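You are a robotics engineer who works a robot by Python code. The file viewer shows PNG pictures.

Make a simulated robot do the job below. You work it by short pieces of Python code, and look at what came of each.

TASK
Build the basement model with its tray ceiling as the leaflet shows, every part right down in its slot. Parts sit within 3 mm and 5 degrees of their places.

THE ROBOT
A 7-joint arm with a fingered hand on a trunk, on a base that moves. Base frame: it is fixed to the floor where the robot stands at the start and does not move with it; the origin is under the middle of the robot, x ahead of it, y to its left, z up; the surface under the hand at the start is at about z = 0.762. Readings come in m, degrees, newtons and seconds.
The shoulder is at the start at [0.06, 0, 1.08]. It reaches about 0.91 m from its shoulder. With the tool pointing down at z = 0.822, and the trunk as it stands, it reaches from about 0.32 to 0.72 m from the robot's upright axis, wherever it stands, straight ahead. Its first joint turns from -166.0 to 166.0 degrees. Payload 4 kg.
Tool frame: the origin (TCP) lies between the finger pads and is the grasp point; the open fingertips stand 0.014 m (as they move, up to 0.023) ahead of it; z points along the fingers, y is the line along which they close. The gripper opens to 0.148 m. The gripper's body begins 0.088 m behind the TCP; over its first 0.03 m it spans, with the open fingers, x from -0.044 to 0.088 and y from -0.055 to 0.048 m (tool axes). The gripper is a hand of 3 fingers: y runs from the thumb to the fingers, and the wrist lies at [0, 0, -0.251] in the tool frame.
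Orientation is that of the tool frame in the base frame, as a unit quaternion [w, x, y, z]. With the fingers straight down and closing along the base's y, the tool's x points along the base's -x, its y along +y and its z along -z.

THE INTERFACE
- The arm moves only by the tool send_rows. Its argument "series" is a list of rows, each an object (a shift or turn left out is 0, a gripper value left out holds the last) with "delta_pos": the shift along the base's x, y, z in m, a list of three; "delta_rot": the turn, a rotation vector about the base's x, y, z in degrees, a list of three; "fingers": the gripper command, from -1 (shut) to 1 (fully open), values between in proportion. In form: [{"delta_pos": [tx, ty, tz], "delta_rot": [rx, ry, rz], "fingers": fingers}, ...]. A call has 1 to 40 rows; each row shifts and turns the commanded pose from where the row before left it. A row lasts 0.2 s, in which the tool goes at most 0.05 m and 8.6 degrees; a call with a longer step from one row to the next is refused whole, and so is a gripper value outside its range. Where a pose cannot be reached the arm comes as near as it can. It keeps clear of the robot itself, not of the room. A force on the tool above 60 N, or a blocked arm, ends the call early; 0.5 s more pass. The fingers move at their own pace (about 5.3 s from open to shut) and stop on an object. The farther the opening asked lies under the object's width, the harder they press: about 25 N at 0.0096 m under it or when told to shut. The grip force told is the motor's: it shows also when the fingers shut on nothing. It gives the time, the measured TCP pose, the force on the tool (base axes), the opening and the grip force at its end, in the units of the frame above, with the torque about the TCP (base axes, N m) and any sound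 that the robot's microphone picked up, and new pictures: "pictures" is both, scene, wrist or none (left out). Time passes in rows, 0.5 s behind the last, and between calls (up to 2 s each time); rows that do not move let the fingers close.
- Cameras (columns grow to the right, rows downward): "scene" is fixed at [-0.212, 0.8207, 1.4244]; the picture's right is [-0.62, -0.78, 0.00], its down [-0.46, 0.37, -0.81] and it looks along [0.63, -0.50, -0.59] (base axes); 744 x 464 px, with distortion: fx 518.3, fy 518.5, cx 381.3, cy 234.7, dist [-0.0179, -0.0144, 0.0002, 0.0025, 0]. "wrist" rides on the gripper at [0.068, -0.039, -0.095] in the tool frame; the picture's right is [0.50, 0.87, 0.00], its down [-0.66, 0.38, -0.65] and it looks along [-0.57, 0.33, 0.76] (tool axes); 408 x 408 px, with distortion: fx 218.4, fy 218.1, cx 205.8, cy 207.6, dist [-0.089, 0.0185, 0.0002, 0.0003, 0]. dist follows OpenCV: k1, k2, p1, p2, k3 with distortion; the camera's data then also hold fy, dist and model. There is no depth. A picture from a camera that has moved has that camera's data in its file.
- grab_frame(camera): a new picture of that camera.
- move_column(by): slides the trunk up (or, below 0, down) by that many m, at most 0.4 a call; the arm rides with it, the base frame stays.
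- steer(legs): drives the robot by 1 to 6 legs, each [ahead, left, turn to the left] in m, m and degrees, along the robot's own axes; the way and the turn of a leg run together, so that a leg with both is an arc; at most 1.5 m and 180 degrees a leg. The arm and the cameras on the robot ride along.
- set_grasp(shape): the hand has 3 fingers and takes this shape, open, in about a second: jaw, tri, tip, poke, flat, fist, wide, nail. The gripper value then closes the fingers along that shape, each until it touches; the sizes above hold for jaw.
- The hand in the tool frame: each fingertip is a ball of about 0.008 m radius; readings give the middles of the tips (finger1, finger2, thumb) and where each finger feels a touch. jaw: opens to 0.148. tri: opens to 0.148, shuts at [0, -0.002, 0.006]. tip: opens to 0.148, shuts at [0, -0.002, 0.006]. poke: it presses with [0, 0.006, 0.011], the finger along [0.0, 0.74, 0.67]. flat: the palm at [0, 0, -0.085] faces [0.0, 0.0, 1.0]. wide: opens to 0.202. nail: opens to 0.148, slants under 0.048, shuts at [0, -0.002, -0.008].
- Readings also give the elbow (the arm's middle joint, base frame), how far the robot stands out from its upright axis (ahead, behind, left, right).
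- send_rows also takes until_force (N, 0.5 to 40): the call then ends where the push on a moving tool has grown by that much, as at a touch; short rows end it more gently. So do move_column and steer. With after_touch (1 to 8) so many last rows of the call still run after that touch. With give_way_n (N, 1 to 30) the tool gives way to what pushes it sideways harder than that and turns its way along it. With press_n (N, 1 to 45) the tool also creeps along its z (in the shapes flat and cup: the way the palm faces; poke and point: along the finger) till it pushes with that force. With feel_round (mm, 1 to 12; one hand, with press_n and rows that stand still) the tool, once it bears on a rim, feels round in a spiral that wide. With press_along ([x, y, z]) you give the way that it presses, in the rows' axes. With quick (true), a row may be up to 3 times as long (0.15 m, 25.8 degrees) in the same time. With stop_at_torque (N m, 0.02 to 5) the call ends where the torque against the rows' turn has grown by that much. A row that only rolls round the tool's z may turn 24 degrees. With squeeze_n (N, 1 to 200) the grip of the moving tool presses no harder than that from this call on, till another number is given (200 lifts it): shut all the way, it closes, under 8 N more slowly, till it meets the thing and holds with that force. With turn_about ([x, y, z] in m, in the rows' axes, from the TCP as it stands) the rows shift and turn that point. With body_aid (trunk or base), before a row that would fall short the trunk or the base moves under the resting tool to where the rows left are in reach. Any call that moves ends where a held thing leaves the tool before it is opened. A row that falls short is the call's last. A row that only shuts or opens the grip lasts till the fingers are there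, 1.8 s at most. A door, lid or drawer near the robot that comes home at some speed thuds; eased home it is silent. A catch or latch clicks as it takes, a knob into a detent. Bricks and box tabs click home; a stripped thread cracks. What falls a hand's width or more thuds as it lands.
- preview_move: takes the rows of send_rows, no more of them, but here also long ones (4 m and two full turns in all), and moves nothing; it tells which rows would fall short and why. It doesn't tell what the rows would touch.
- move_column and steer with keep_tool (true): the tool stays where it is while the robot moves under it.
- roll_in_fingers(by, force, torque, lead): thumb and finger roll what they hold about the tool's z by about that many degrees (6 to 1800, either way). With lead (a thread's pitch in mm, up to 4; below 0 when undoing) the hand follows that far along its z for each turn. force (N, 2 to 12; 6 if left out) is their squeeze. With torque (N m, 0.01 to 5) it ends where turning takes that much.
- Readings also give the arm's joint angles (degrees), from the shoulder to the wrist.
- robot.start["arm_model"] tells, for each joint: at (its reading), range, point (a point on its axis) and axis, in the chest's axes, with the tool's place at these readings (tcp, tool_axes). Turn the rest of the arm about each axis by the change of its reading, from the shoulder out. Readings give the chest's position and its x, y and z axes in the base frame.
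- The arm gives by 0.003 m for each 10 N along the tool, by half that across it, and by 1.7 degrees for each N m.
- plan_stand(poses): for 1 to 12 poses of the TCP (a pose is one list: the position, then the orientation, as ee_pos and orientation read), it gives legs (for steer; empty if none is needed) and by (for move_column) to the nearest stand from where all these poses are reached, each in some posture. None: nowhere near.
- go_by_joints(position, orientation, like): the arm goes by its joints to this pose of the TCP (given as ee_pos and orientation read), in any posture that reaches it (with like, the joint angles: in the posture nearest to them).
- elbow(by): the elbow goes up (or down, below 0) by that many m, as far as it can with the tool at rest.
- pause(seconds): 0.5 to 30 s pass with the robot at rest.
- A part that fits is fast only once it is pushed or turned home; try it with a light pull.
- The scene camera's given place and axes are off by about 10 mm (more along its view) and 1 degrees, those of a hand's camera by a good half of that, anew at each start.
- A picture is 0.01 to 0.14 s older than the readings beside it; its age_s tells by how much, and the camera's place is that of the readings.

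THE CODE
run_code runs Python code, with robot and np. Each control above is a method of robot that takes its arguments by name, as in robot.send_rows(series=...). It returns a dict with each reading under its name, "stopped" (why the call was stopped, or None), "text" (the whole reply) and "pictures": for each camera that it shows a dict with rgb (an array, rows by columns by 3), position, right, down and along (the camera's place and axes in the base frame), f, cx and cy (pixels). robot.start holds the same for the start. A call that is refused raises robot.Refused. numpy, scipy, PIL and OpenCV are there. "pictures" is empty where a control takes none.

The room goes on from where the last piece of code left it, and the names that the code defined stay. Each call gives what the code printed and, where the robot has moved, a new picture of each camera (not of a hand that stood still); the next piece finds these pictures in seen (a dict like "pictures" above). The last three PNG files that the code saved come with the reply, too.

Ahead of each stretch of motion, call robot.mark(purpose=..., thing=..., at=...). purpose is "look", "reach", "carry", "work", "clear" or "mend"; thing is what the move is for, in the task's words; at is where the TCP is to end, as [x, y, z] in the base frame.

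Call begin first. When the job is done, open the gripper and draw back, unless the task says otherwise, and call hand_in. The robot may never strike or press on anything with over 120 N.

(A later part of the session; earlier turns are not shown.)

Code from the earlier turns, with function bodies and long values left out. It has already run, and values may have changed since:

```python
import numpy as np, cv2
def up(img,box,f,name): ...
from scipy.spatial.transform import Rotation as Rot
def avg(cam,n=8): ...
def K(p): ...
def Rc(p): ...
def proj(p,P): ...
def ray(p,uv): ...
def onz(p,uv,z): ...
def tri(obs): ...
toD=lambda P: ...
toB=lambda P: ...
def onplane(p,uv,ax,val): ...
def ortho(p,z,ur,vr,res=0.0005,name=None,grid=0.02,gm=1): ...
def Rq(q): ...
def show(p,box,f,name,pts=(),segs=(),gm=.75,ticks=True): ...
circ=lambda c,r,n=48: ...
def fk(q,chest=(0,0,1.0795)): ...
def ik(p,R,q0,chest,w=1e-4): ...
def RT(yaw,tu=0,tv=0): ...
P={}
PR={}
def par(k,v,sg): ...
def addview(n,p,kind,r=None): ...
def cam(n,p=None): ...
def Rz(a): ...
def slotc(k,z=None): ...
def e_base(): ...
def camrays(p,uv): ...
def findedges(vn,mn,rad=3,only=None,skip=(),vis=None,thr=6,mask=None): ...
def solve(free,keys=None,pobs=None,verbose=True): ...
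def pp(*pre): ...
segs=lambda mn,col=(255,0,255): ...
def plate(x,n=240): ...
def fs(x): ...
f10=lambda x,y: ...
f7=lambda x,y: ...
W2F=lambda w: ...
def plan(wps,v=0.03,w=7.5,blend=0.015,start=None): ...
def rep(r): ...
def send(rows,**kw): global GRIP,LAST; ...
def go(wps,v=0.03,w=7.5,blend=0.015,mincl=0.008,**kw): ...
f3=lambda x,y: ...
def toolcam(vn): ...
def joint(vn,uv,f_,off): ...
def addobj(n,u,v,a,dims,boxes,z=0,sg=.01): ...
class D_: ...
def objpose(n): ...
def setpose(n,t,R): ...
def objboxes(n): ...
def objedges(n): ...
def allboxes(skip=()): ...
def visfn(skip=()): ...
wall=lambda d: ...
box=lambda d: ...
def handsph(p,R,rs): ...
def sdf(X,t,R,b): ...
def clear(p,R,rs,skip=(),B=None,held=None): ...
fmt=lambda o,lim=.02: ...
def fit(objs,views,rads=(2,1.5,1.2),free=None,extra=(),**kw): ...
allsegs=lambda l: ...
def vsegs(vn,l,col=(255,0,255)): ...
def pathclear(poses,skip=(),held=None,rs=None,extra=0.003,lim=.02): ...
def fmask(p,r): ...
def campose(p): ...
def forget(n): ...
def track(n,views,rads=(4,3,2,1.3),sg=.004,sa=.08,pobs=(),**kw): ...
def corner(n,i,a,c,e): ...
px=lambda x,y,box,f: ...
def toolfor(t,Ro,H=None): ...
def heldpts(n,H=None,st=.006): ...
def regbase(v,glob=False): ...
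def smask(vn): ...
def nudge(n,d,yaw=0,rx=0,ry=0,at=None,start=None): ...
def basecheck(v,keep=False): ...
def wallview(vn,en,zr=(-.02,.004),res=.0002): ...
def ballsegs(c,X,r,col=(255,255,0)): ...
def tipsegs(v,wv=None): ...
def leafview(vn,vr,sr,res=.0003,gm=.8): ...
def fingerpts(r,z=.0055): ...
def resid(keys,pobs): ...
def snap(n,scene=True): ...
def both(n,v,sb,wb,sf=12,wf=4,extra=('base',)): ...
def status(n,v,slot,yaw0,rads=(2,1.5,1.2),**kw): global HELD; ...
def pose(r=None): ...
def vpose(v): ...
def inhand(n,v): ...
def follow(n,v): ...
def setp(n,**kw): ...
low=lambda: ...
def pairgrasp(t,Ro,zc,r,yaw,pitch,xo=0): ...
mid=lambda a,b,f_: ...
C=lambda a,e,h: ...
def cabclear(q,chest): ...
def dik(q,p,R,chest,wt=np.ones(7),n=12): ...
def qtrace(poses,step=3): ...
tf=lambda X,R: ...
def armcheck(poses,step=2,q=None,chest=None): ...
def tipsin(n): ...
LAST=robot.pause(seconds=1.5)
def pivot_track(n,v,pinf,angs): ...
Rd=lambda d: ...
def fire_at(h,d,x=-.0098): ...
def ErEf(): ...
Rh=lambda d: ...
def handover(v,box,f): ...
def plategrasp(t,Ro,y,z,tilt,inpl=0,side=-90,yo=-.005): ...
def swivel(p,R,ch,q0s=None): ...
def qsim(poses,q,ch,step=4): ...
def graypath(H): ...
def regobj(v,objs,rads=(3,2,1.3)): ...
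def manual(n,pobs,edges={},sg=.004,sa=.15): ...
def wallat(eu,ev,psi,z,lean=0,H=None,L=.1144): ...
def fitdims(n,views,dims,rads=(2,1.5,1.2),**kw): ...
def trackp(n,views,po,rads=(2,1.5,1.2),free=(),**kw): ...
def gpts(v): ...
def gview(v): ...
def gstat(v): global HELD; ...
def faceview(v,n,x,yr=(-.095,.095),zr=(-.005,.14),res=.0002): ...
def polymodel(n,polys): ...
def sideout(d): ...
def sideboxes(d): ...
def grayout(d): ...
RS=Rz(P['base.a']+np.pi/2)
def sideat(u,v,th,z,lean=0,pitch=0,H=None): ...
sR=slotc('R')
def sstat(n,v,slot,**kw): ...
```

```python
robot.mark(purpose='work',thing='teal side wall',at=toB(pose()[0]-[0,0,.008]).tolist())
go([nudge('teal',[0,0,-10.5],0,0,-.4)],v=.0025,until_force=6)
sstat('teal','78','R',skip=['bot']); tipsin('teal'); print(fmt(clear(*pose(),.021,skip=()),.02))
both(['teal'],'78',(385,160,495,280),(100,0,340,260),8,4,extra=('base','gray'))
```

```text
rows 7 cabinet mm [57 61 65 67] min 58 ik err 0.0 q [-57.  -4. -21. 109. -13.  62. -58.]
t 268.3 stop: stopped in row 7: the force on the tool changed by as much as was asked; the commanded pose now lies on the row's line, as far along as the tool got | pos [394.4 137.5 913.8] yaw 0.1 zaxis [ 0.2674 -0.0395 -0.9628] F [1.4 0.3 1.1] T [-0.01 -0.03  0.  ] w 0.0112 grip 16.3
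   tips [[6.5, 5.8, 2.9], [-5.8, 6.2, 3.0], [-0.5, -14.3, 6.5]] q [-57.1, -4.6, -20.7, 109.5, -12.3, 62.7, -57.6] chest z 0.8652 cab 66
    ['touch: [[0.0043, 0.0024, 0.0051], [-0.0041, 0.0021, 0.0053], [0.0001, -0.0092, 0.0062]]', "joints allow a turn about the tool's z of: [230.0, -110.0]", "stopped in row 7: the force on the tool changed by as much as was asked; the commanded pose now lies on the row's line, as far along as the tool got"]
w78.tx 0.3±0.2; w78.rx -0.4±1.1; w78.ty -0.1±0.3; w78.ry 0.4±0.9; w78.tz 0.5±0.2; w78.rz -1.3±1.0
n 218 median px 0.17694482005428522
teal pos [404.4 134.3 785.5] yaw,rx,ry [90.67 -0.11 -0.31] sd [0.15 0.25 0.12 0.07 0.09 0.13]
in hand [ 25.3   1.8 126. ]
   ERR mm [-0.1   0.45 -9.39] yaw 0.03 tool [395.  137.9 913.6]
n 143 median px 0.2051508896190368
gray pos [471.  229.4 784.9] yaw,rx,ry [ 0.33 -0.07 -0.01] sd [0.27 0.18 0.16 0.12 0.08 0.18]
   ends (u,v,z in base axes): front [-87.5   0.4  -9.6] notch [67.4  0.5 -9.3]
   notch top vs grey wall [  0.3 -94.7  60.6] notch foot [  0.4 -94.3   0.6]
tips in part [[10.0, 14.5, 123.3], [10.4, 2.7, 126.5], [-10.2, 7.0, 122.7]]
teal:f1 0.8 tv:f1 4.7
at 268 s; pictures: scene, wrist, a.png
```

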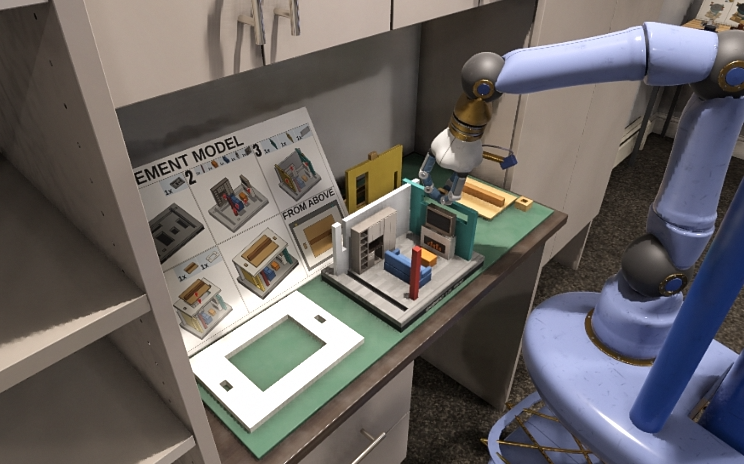

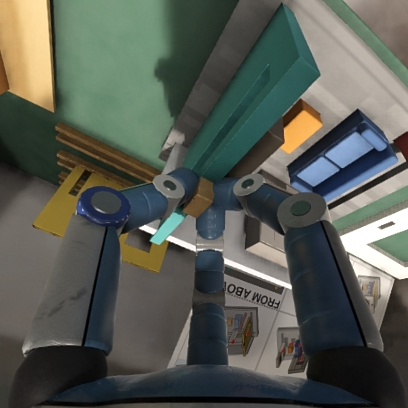

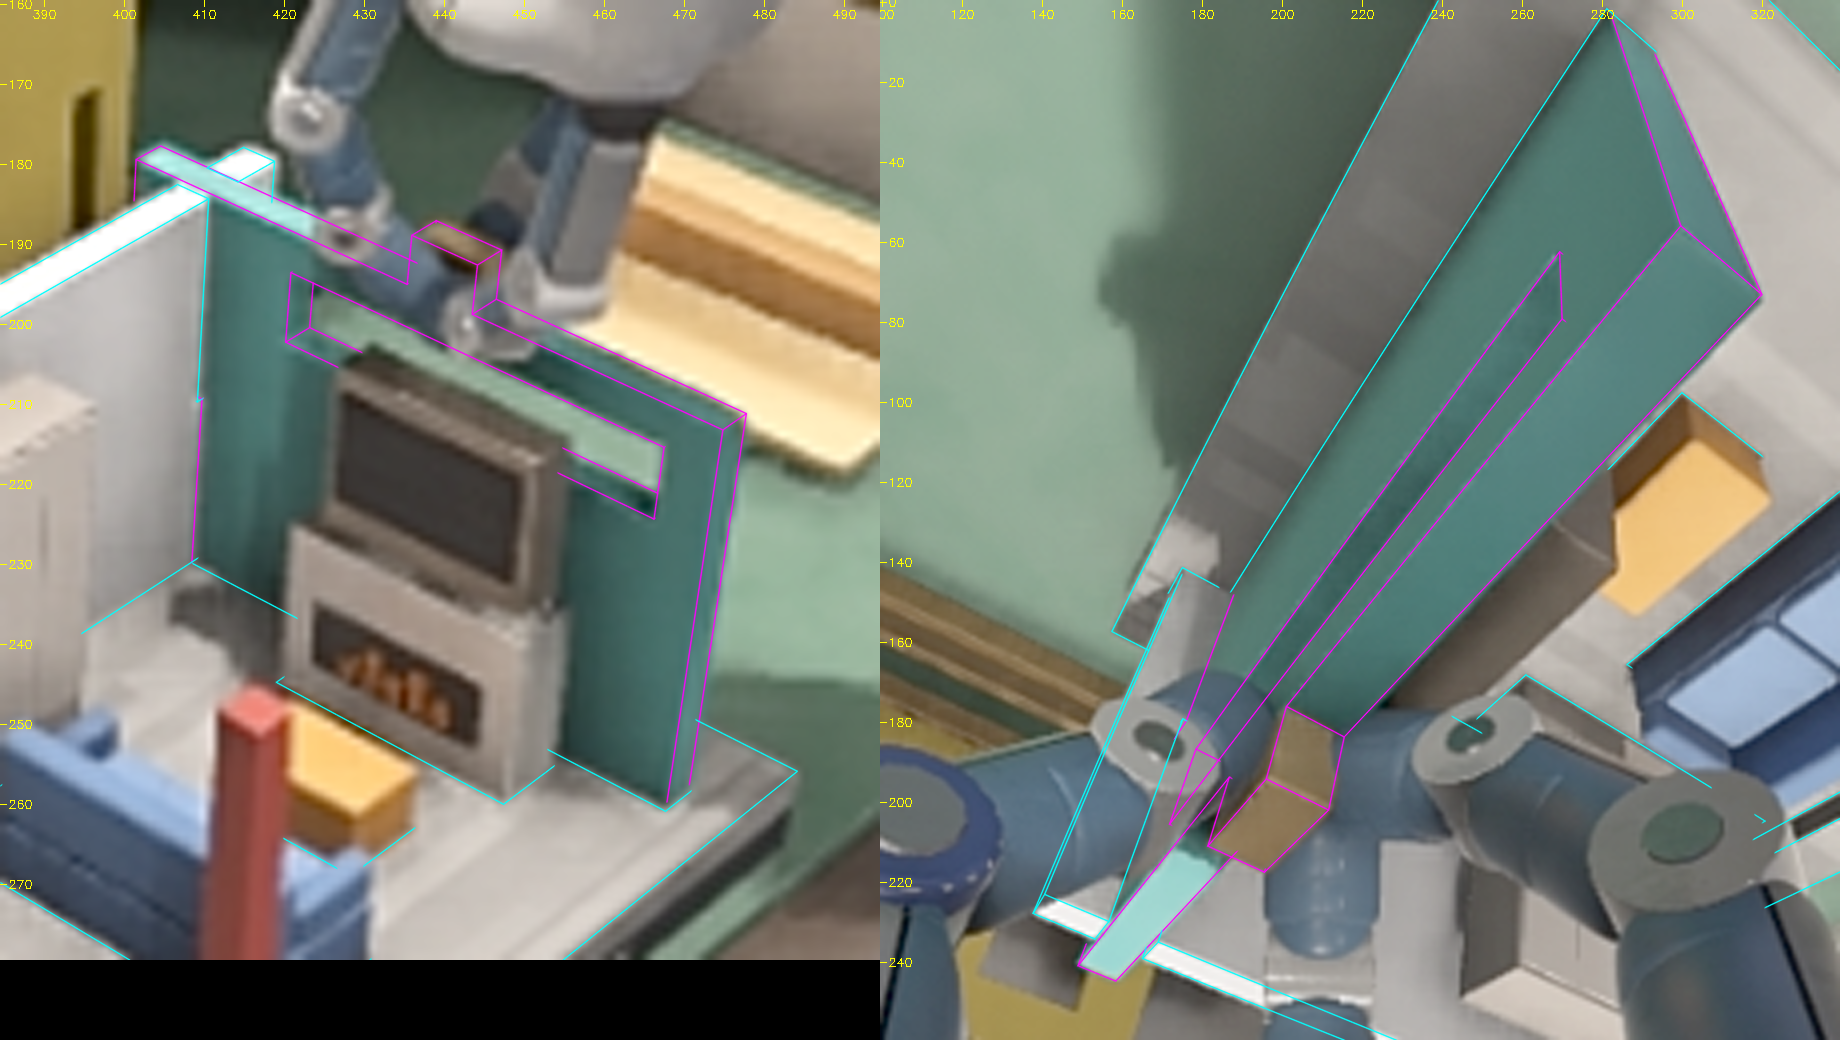

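```python
robot.mark(purpose='clear',thing='teal side wall',at=toB(pose()[0]).tolist())
send([{'fingers':W2F(.034)}])
snap('w79'); regbase('w79'); track('teal',['w79','s79'],(3,2,1.3),skip=['bot']); tipsin('teal')
for k in ('w0','w1','z0','z1'): PR['yel.'+k]=(P['yel.'+k],.003)
track('yel',['w74','s79'],(2,1.3),sg=.001,sa=.01)
both(['yel'],'79',(330,130,430,230),(20,130,180,290),9,5,extra=())
```

```text
t 269.8 stop: None | pos [394.3 137.4 913.4] yaw 0.1 zaxis [ 0.2655 -0.0394 -0.9633] F [ 0.2 -0.8  0. ] T [ 0.    0.   -0.01] w 0.0335 grip 0.0
   tips [[21.0, 12.0, 6.0], [-20.6, 11.3, 6.4], [-0.2, -25.0, 5.9]] q [-57.1, -4.6, -20.7, 109.5, -12.3, 62.6, -57.6] chest z 0.8653 cab 66
    ['mean force: [0.07, 0.18, 0.64]', "joints allow a turn about the tool's z of: [230.0, -110.0]"]
w79.tx 0.2±0.2; w79.rx -0.1±1.2; w79.ty -0.2±0.3; w79.ry 1.1±1.0; w79.tz 0.6±0.2; w79.rz -1.3±1.1
n 253 median px 0.19924671351521422
teal pos [404.5 134.4 785.5] yaw,rx,ry [90.66 -0.16 -0.02] sd [0.14 0.25 0.11 0.07 0.08 0.13]
tips in part [[15.3, 27.8, 115.9], [14.7, -12.4, 126.6], [-21.6, 7.7, 123.2]]
n 190 median px 0.27637289682908006
yel pos [614.4  88.5 771.3] yaw,rx,ry [0.74 0.07 0.47] sd [0.34 0.16 0.16 0.13 0.1  0.23]
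at 270 s; pictures: scene, wrist, a.png
```

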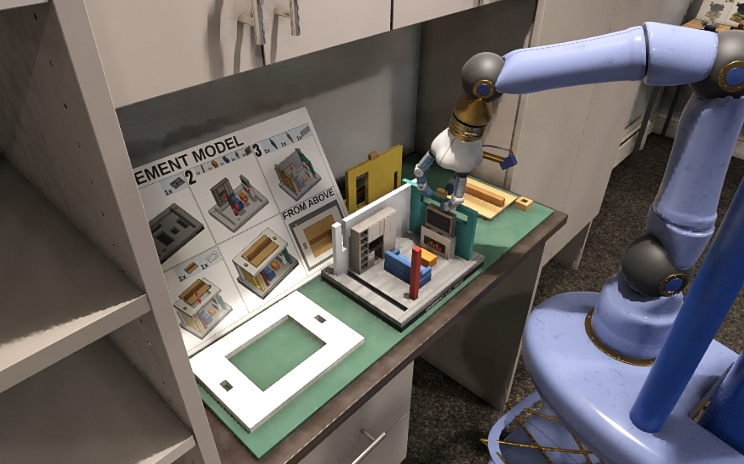

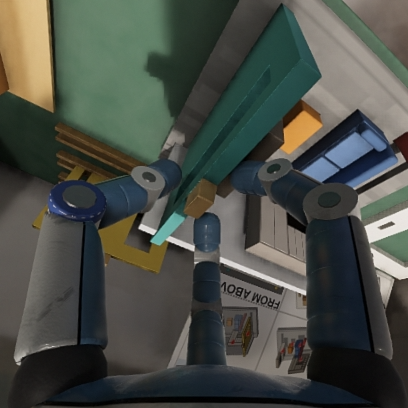

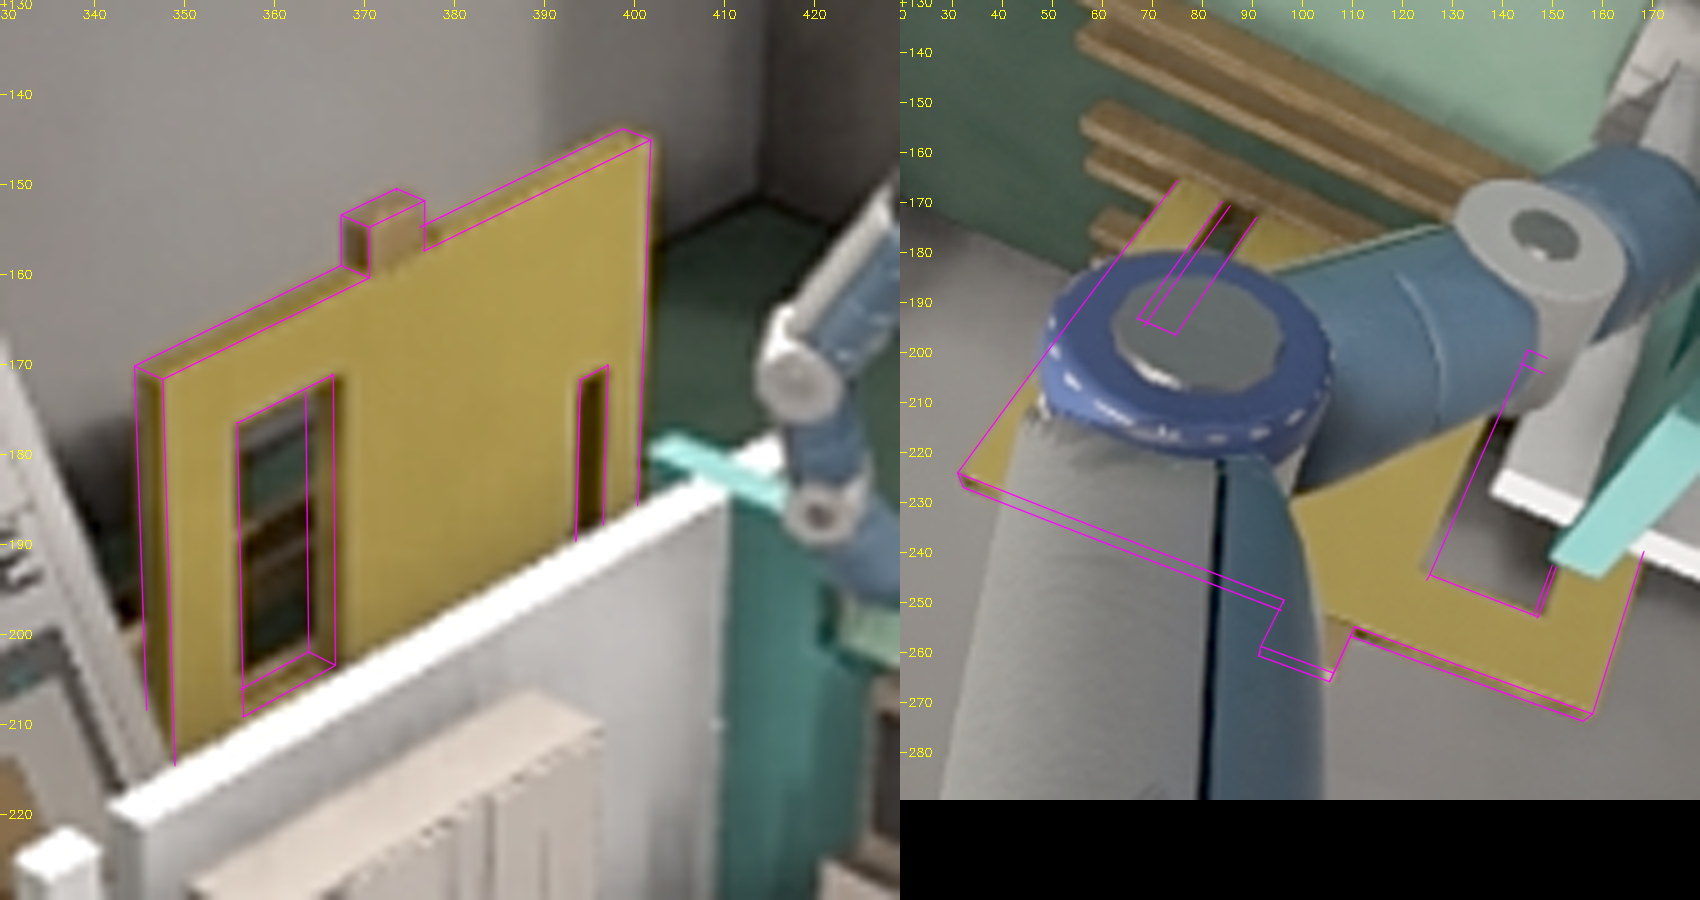

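```python
setpose('teal',sR+[0,.0003,-.0097],RS); setpose('yel',np.array([.6148,.0884,.7715]),Rz(np.radians(.74))); P['yel.w0']=.028
t,Ro=objpose('yel'); pg,Rg=plategrasp(t,Ro,-.004,.1194-.013,6,-14,yo=-.0055); p0,R0=pose(); ch=np.array(LAST['chest position'])
wps=[(p0+[-.003,0,.032],R0,.034),([.42,.07,.935],RT(-25,21,-2),.034),([.52,.05,.912],RT(-65,22,-8),.033),(pg+[-.006,-.032,.032],RT(-89,12,-14),.032),(pg+[0,-.026,.024],Rg,.032)]
rows,poses=plan(wps,v=.018,w=6.5,blend=.007); pathclear(poses,lim=.03); q=qsim(poses,LAST['joint angles'],ch,2); print(robot.preview_move(series=rows)['text']); qsim([(pg,Rg,0),(pg+[0,0,.02],Rg,0)],q,ch,1)
```

```text
clear: yel:f1@18 -1.0 teal:f1@4 2.1 tv:f1@0 4.3 gray:f1@11 15.3 room:body@18 20.3
1 [-57.  -5. -20. 106. -12.  66. -58.] 0.0 elbow [ 0.04 -0.01  1.2 ] wrist [0.326 0.148 1.175] cab 50
3 [-56.  -7. -21. 107. -13.  66. -53.] 0.0 elbow [ 0.04 -0.02  1.2 ] wrist [0.326 0.127 1.182] cab 45
5 [-53.  -8. -23. 109. -14.  61. -45.] 0.0 elbow [ 0.03 -0.03  1.2 ] wrist [0.329 0.095 1.174] cab 49
7 [-50.  -7. -25. 109. -14.  58. -37.] 0.0 elbow [ 0.03 -0.02  1.2 ] wrist [0.342 0.079 1.165] cab 48
9 [-49.  -1. -26. 106. -12.  56. -28.] 0.0 elbow [ 0.06 -0.    1.2 ] wrist [0.37  0.081 1.157] cab 39
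11 [-47.   4. -27. 101. -11.  55. -18.] 0.0 elbow [0.09 0.02 1.2 ] wrist [0.4   0.082 1.149] cab 32
13 [-46.  11. -29.  95.  -8.  56. -10.] 0.0 elbow [0.12 0.04 1.19] wrist [0.435 0.087 1.143] cab 28
15 [-43.  20. -30.  83.  -4.  63.  -5.] 0.0 elbow [0.16 0.06 1.17] wrist [0.482 0.099 1.148] cab 17
17 [-39.  30. -30.  68.   0.  72.  -0.] 0.0 elbow [0.21 0.08 1.14] wrist [0.531 0.109 1.152] cab 16
19 [-33.  42. -30.  48.   5.  86.   3.] 0.0 elbow [0.26 0.08 1.1 ] wrist [0.581 0.118 1.152] cab 26
20 [-31.  46. -29.  41.   6.  92.   4.] 0.0 elbow [0.28 0.08 1.08] wrist [0.594 0.12  1.15 ] cab 28
min cab 15
every row is in reach
fingertips at the last pose, as now bent (base frame): [[0.614, 0.165, 0.897], [0.62, 0.125, 0.907], [0.581, 0.139, 0.898]]
0 [-34.  46. -29.  44.   6.  89.   6.] 0.0 elbow [0.28 0.1  1.07] wrist [0.594 0.146 1.126] cab 52
1 [-33.  47. -29.  38.   6.  93.   6.] 0.0 elbow [0.28 0.09 1.07] wrist [0.594 0.146 1.146] cab 32
min cab 32
at 270 s; pictures: scene, wrist
```

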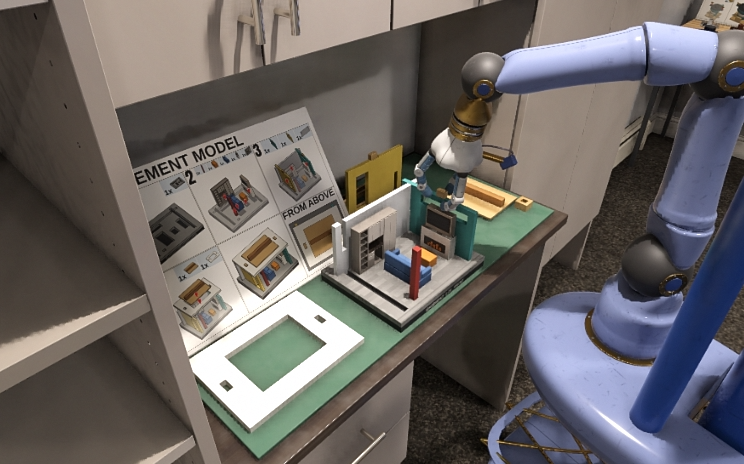

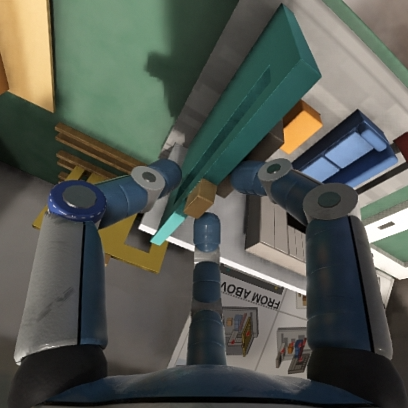

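```python
wps=[(p0+[-.003,0,.042],R0,.034),([.415,.07,.942],RT(-25,21,-2),.034),([.52,.04,.912],RT(-65,22,-8),.033),(pg+[-.006,-.046,.031],RT(-89,13,-14),.032),(pg+[0,-.034,.024],Rg,.032)]
rows,poses=plan(wps,v=.018,w=6.5,blend=.007); c_=pathclear(poses,lim=.03); print([fmt(clear(p,R,.026),.012) for p,R,_ in poses])
assert c_>.002
robot.mark(purpose='reach',thing='yellow side wall',at=toB(pg).tolist())
go(wps,v=.018,w=6.5,blend=.007)
snap('w80'); regbase('w80'); track('yel',['w80','s80'],(3,2,1.3)); tipsin('yel')
both(['yel','teal'],'80',(330,110,490,280),(0,0,408,408),6,2.4,extra=('gray','base'))
```

```text
clear: teal:f1@0 3.8 tv:f1@0 4.3 yel:f1@18 6.2 gray:f1@11 21.5 room:body@18 21.9
['teal:f1 3.4 tv:f1 10.1', 'teal:f1 10.1', '', '', 'teal:f1 11.2', '', '', '', '', '', '', '', '', '', '', '', '', 'yel:f1 7.1', 'yel:f1 6.7', 'yel:f1 6.7', 'yel:f1 6.8']
rows 21 cabinet mm [59 39 41 48 42 33 31 22 15 21 28] min 15 ik err 0.0 q [-31.  45. -29.  42.   6.  91.   3.]
t 274.5 stop: None | pos [620.   51.3 905.3] yaw -89.4 zaxis [ 0.0997 -0.2392 -0.9658] F [-0.5 -0.5  0.5] T [-0.02  0.   -0.01] w 0.0332 grip 0.1
   tips [[21.0, 12.0, 6.0], [-20.6, 11.3, 6.4], [0.4, -24.3, 6.2]] q [-30.6, 44.8, -28.8, 42.6, 5.8, 90.9, 2.7] chest z 0.865 cab 29
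    ["joints allow a turn about the tool's z of: [180.0, -180.0]"]
w80.tx 0.0±0.5; w80.rx 0.0±1.5; w80.ty 0.0±0.5; w80.ry 0.0±1.5; w80.tz 0.0±0.5; w80.rz 0.0±1.5
n 251 median px 0.1712213787608704
yel pos [614.2  88.8 771.8] yaw,rx,ry [ 0.7  -0.24 -0.24] sd [0.16 0.2  0.28 0.07 0.1  0.1 ]
tips in part [[19.0, -18.1, 124.2], [17.4, -58.6, 133.6], [-17.6, -38.1, 125.4]]
at 274 s; pictures: scene, wrist, a.png
```

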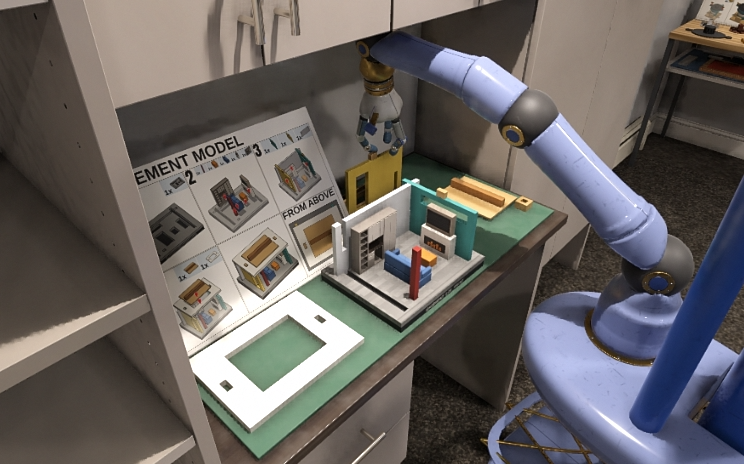

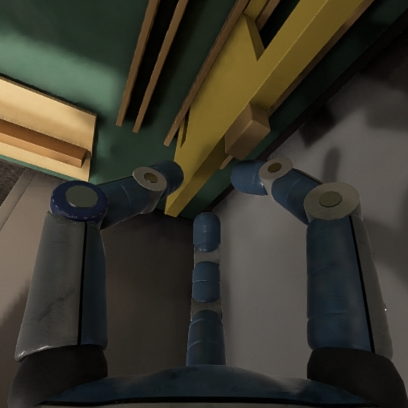

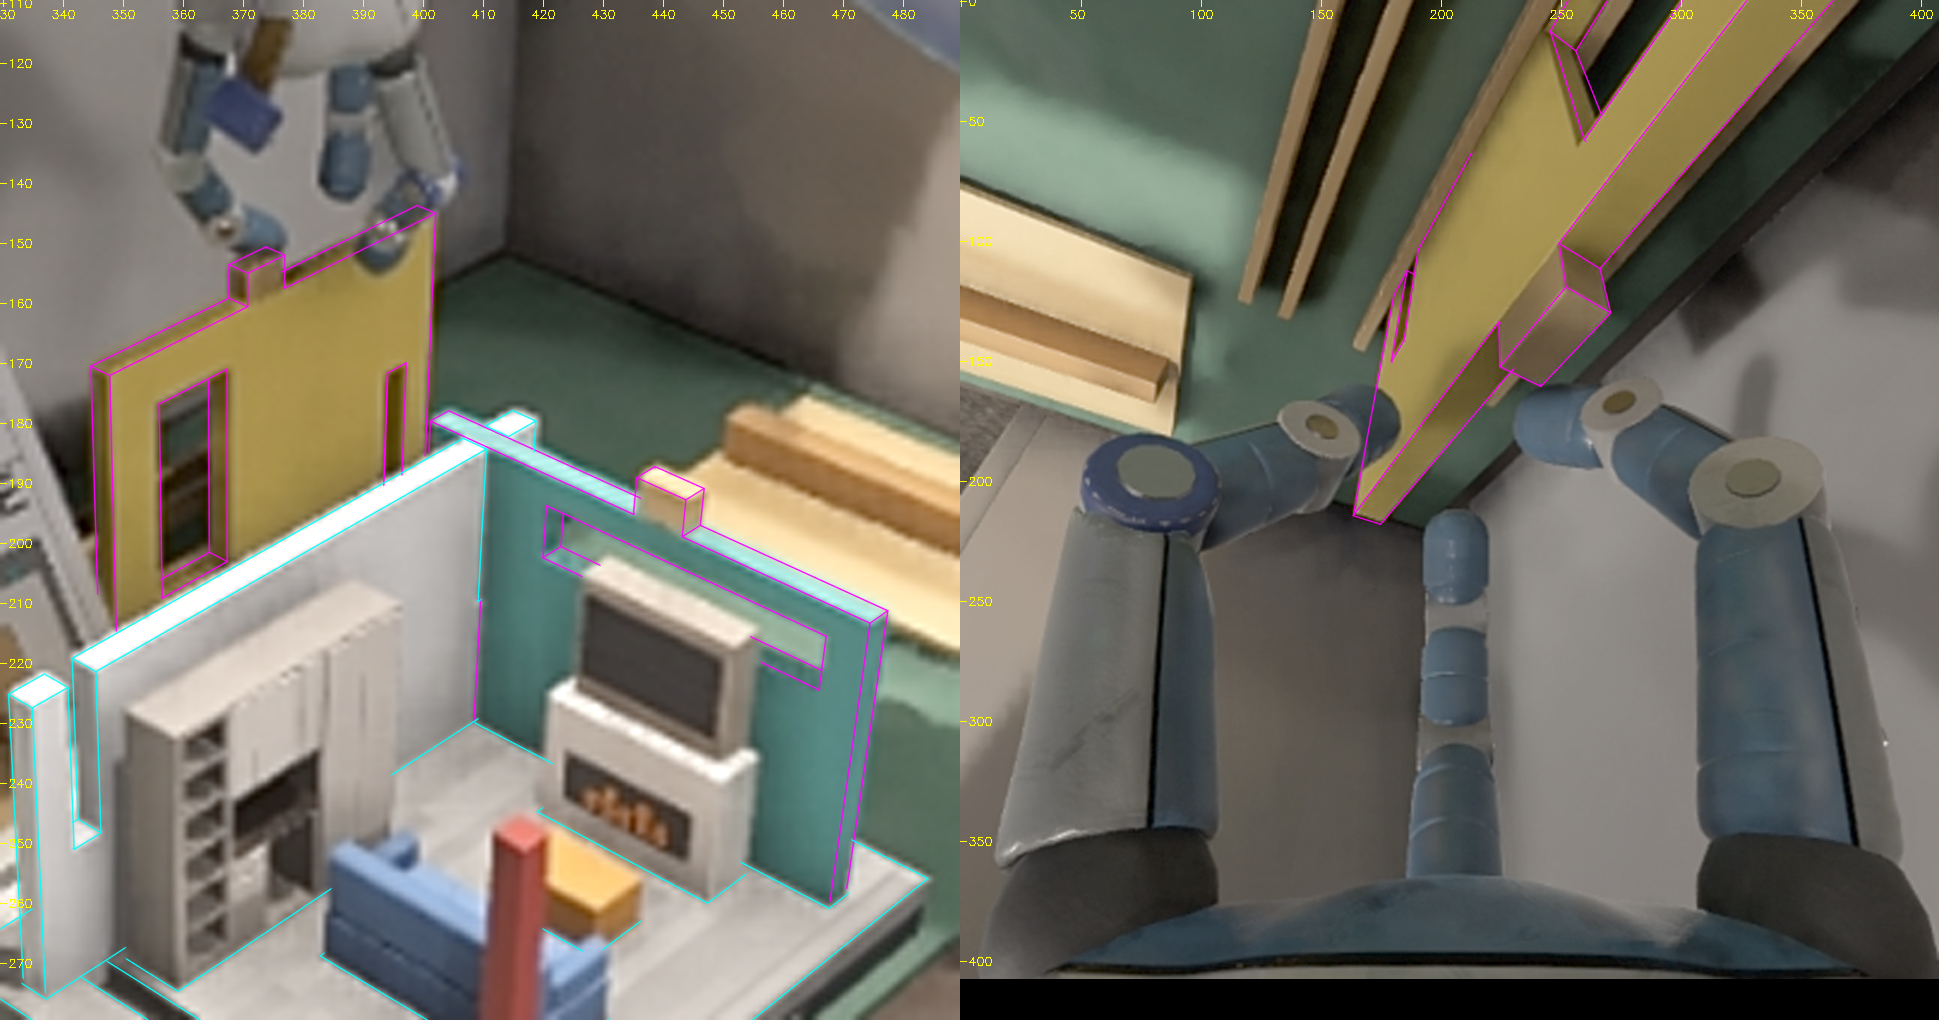

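```python
t,Ro=objpose('yel'); pg,Rg=plategrasp(t,Ro,-.004,.1194-.013,5.5,-14,yo=-.0055)
r=go([(pg,Rg,.030)],v=.008); tipsin('yel')
send([{'fingers':-1},{},{}],squeeze_n=21)
assert LAST['grip_force']>15 and LAST['width']>.007
sL=slotc('L'); robot.mark(purpose='carry',thing='yellow side wall',at=toB(sL+[.003,.005,.1]).tolist())
snap('w81'); track('yel',['w81','s81'],(6,4,3,2,1.3)); tipsin('yel'); HELD=inhand('yel','w81')
p0,R0=pose(); go([(p0+[-.001,0,.021],R0)],v=.008)
snap('w82'); follow('yel','w82'); track('yel',['w82','s82'],(8,6,4,3,2,1.3)); tipsin('yel'); H0=HELD; HELD=inhand('yel','w82'); print(np.degrees(Rot.from_matrix(H0[1].T@HELD[1]).as_rotvec()))
both(['yel'],'82',(325,110,420,230),(100,0,360,300),8,3.2,extra=())
```

```text
rows 8 cabinet mm [31 37 44 50] min 31 ik err 0.0 q [-34.  47. -29.  44.   6.  89.   7.]
t 276.3 stop: None | pos [616.9  86.  884.7] yaw -89.2 zaxis [ 0.1079 -0.2449 -0.9635] F [ 1.1  0.1 -0.2] T [ 0.02 -0.01  0.03] w 0.0301 grip 0.0
   tips [[21.0, 12.0, 6.0], [-19.6, 11.4, 6.4], [0.1, -22.6, 6.2]] q [-34.6, 45.4, -28.6, 45.6, 5.1, 88.0, 6.6] chest z 0.865 cab 51
    ["joints allow a turn about the tool's z of: [180.0, -190.0]"]
tips in part [[16.8, 16.2, 103.5], [15.3, -23.3, 112.9], [-18.1, -4.2, 104.8]]
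t 278.5 stop: None | pos [616.7  85.6 884.5] yaw -89.2 zaxis [ 0.1064 -0.2462 -0.9634] F [-0.9  0.3  0.3] T [ 0.01  0.09 -0.01] w 0.0109 grip 21.4
   tips [[7.1, 5.4, 2.7], [-4.5, 4.9, 5.2], [0.6, -15.1, 5.5]] q [-34.5, 45.5, -28.5, 45.5, 5.1, 88.1, 6.6] chest z 0.865 cab 51
    ['mean force: [-0.15, -0.01, 0.09]', 'touch: [-, [-0.0005, 0.0022, 0.0044], [0.0003, -0.01, 0.0061]]', "joints allow a turn about the tool's z of: [180.0, -190.0]"]
n 263 median px 0.21434208892959594
yel pos [614.2  89.  772.4] yaw,rx,ry [ 1.05  0.34 -0.69] sd [0.11 0.18 0.19 0.07 0.1  0.08]
tips in part [[10.5, 3.7, 108.5], [9.9, -8.1, 109.0], [-9.8, -3.2, 105.6]]
in hand [ 30.8 -15.  107.2]
rows 5 cabinet mm [49 38 30] min 31 ik err 0.0 q [-33.  47. -28.  39.   5.  93.   6.]
t 279.9 stop: None | pos [616.8  85.5 907.3] yaw -89.2 zaxis [ 0.1079 -0.2449 -0.9635] F [-0.3 -0.7 -1.1] T [-0.02 -0.01 -0.01] w 0.0109 grip 21.0
   tips [[7.1, 5.4, 2.7], [-4.1, 5.4, 4.1], [0.6, -15.1, 5.5]] q [-33.3, 46.2, -28.3, 39.9, 5.2, 92.6, 6.3] chest z 0.865 cab 29
    ['touch: [-, [-0.0008, 0.0021, 0.0037], [0.0, -0.0097, 0.0053]]', "joints allow a turn about the tool's z of: [180.0, -190.0]"]
n 282 median px 0.20585773128501766
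yel pos [622.   91.6 794.1] yaw,rx,ry [ 2.75  0.75 -5.11] sd [0.1  0.18 0.18 0.06 0.1  0.06]
tips in part [[11.2, 2.7, 108.2], [10.8, -8.5, 109.8], [-9.5, -3.7, 106.9]]
in hand [ 32.5  -7.7 107.7]
[ 0.393  -4.2418  1.7249]
at 280 s; pictures: scene, wrist, a.png
```

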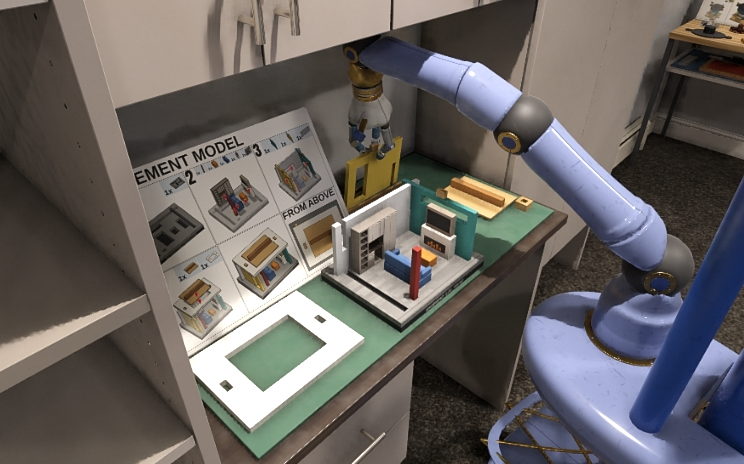

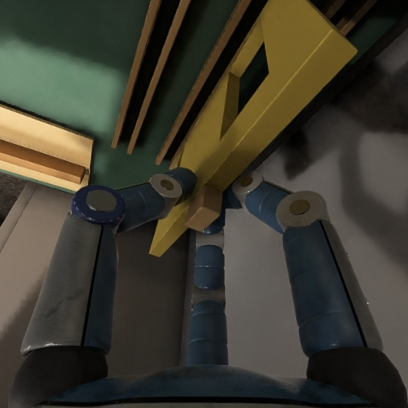

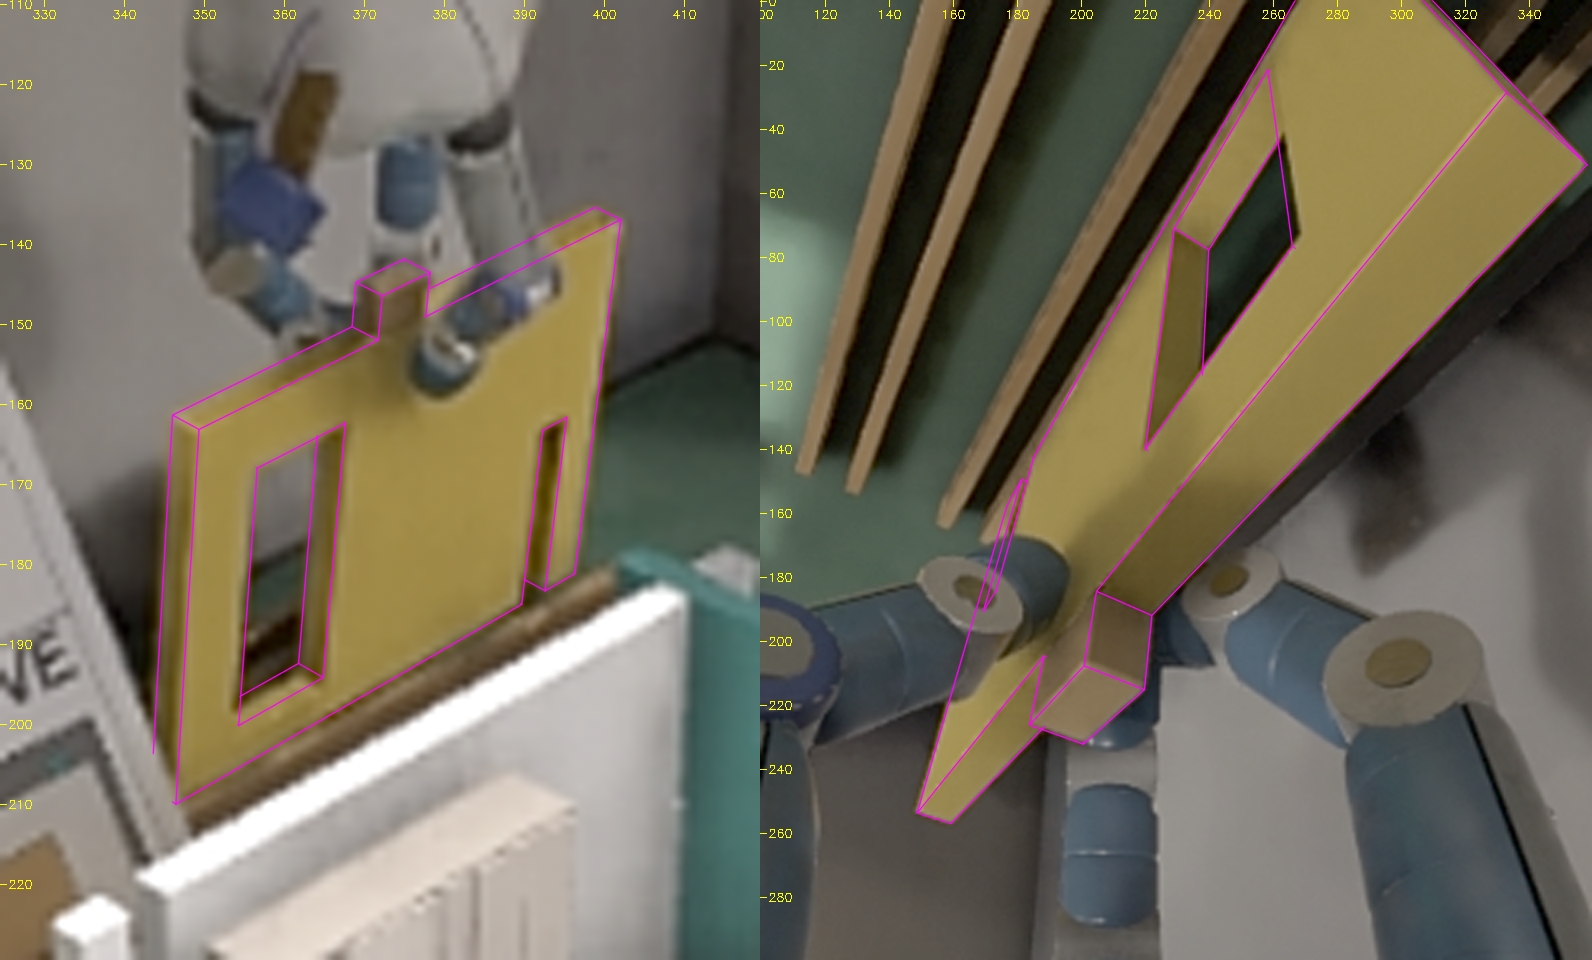

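```python
P['yel.w1']=.0645
wps=[sideat(.595,.04,18,.797,10),sideat(.545,.0,50,.80,12),sideat(.47,.005,80,.805,8),sideat(.39,.035,90,.83,2),sideat(.37,.065,90.6,.93),sideat(.378,.13,90.6,.938),sideat(.395,sL[1]-.03,90.6,.925),toolfor(sL+[0,0,.118],RS)]
rows,poses=plan(wps,v=.02,w=6,blend=.008); c_=pathclear(poses,skip=('yel',),held=heldpts('yel'),rs=.012,lim=.03); qsim(poses,LAST['joint angles'],ch,3); print(len(rows),robot.preview_move(series=rows)['text'])
```

```text
clear: rails:held@0 7.8 gray:held@38 8.6 post:held@37 17.8 room:body@27 18.1 teal:held@28 18.7 plate:held@6 21.6 fire:held@38 23.3 tray:held@12 26.3
2 [-37.  32. -29.  65.   1.  75.  -5.] 0.0 elbow [0.22 0.08 1.13] wrist [0.543 0.105 1.148] cab 20
5 [-34.  20. -26.  82.   0.  63. -23.] 0.0 elbow [0.17 0.05 1.17] wrist [0.493 0.049 1.147] cab 15
8 [-28.  13. -23.  92.   5.  57. -48.] 0.0 elbow [0.13 0.02 1.19] wrist [ 0.457 -0.004  1.148] cab 20
11 [-25.   7. -21.  98.   7.  58. -68.] 0.0 elbow [0.1 0.  1.2] wrist [ 0.425 -0.022  1.152] cab 23
14 [-25.   1. -20. 103.   7.  60. -84.] 0.0 elbow [ 0.07 -0.01  1.2 ] wrist [ 0.394 -0.025  1.159] cab 25
17 [-28.  -7. -16. 108.   0.  63. -80.] 0.0 elbow [ 0.03 -0.02  1.2 ] wrist [0.348 0.01  1.177] cab 35
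20 [-30. -12. -11. 106.  -3.  70. -76.] 0.0 elbow [ 0.   -0.02  1.2 ] wrist [0.321 0.039 1.215] cab 31
23 [-31. -11.  -8.  96.  -5.  81. -73.] 0.0 elbow [ 0.   -0.02  1.2 ] wrist [0.31  0.062 1.27 ] cab 38
26 [-34.  -8.  -3.  89.  -6.  85. -66.] 0.0 elbow [ 0.02 -0.01  1.2 ] wrist [0.313 0.111 1.29 ] cab 35
29 [-37.  -2.   2.  83.  -7.  85. -58.] 0.0 elbow [0.05 0.01 1.2 ] wrist [0.319 0.169 1.29 ] cab 29
32 [-41.   4.   5.  77.  -9.  87. -50.] 0.0 elbow [0.08 0.03 1.2 ] wrist [0.325 0.228 1.285] cab 23
35 [-46.  12.   8.  67. -12.  89. -44.] 0.0 elbow [0.11 0.07 1.19] wrist [0.331 0.286 1.28 ] cab 17
38 [-49.  19.   9.  61. -14.  90. -41.] 0.0 elbow [0.13 0.09 1.17] wrist [0.34  0.326 1.268] cab 8
min cab 8
39 every row is in reach
fingertips at the last pose, as now bent (base frame): [[0.348, 0.386, 1.019], [0.359, 0.387, 1.021], [0.358, 0.367, 1.018]]
at 280 s; pictures: scene, wrist
```

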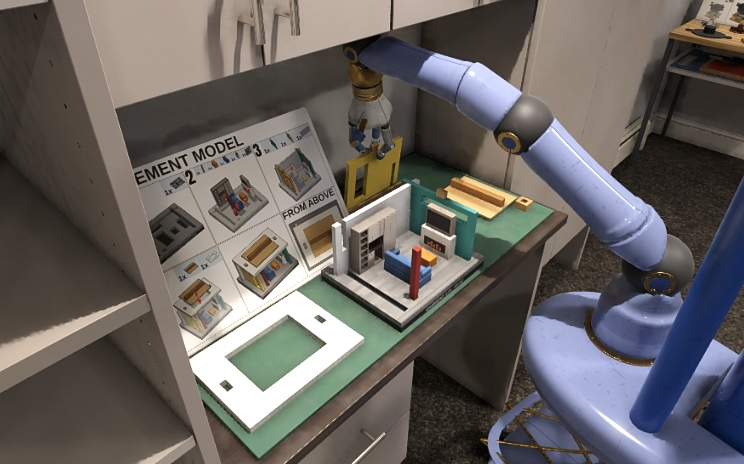

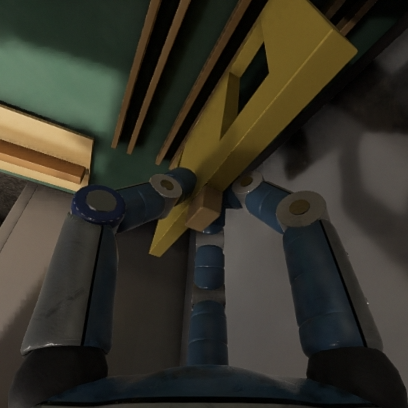

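```python
def cabclear(q,chest):
    _,_,pts,_=fk(q,chest); pts=toD(pts); m=9
    for a,b,r0,r1 in ((pts[1],pts[3],.06,.055),(pts[3],pts[4],.055,.048),(pts[4],pts[5],.044,.040)):
        X=np.linspace(a,b,20); rr=np.linspace(r0,r1,20)
        for cu,cz,v0,v1 in ((0.421,1.218,-9,9),(0.385,1.235,-.02,.12),(0.385,1.25,.42,.54)):
            D=np.c_[cu-X[:,0],cz-X[:,2],np.maximum(v0-X[:,1],X[:,1]-v1)]
            m=min(m,(np.linalg.norm(np.maximum(D,0),axis=1)+np.minimum(D.max(1),0)-rr).min())
    return m
go(wps,v=.02,w=6,blend=.008)
H0=HELD; snap('w83'); follow('yel','w83'); regbase('w83'); track('yel',['w83','s83'],(6,4,3,2,1.3)); HELD=inhand('yel','w83'); print(np.degrees(Rot.from_matrix(H0[1].T@HELD[1]).as_rotvec()))
sstat('yel','83','L')
both(['yel'],'83',(320,130,440,290),(0,0,408,408),6,2.4,extra=('base','gray'))
```

```text
rows 39 cabinet mm [29 20 15 16 19 22 23 24 27 33 26 31 36 32 34 53 55 51 46 41] min 15 ik err 0.0 q [-49.  19.   9.  61. -14.  90. -41.]
t 288.0 stop: None | pos [ 405.   327.8 1023.6] yaw -1.3 zaxis [ 0.2612  0.0083 -0.9653] F [-0.6 -0.3 -0.2] T [0.   0.02 0.03] w 0.0102 grip 20.9
   tips [[5.7, 4.9, 2.9], [-5.0, 4.7, 5.2], [-0.1, -15.4, 5.6]] q [-49.5, 18.4, 7.9, 61.6, -13.4, 89.7, -40.8] chest z 0.8655 cab 42
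    ['touch: [[0.0026, 0.0018, 0.0042], [-0.0022, 0.0024, 0.0054], [0.0004, -0.0102, 0.0056]]', "joints allow a turn about the tool's z of: [220.0, -140.0]"]
w83.tx 0.3±0.3; w83.rx 0.8±1.1; w83.ty -0.1±0.3; w83.ry 0.3±1.1; w83.tz -0.4±0.4; w83.rz 1.1±1.1
n 324 median px 0.215878689238104
yel pos [400.4 323.7 912.3] yaw,rx,ry [88.25  1.52 -0.32] sd [0.12 0.08 0.1  0.05 0.07 0.06]
in hand [ 34.4  -6.5 106.5]
[ 1.4322 -0.5119 -2.3752]
w83.tx 0.3±0.3; w83.rx 0.8±1.1; w83.ty -0.0±0.3; w83.ry 0.3±1.1; w83.tz -0.4±0.4; w83.rz 1.0±1.1
n 325 median px 0.22670033627640288
yel pos [400.4 323.7 912.3] yaw,rx,ry [88.26  1.55 -0.3 ] sd [0.12 0.08 0.1  0.05 0.07 0.06]
in hand [ 34.4  -6.5 106.5]
   ERR mm [ -2.04   0.27 117.47] yaw -2.39 tool [ 405.9  328.4 1024.1]
n 126 median px 0.1901188689654736
gray pos [471.  229.5 785. ] yaw,rx,ry [ 0.58  0.13 -0.01] sd [0.24 0.19 0.2  0.08 0.11 0.16]
   ends (u,v,z in base axes): front [-89.3   3.9 119.8] notch [ 65.4  -2.5 115.6]
   notch top vs grey wall [ -0.7  92.2 185.3] notch foot [ -2.3  92.4 125.3]
at 288 s; pictures: scene, wrist, a.png
```

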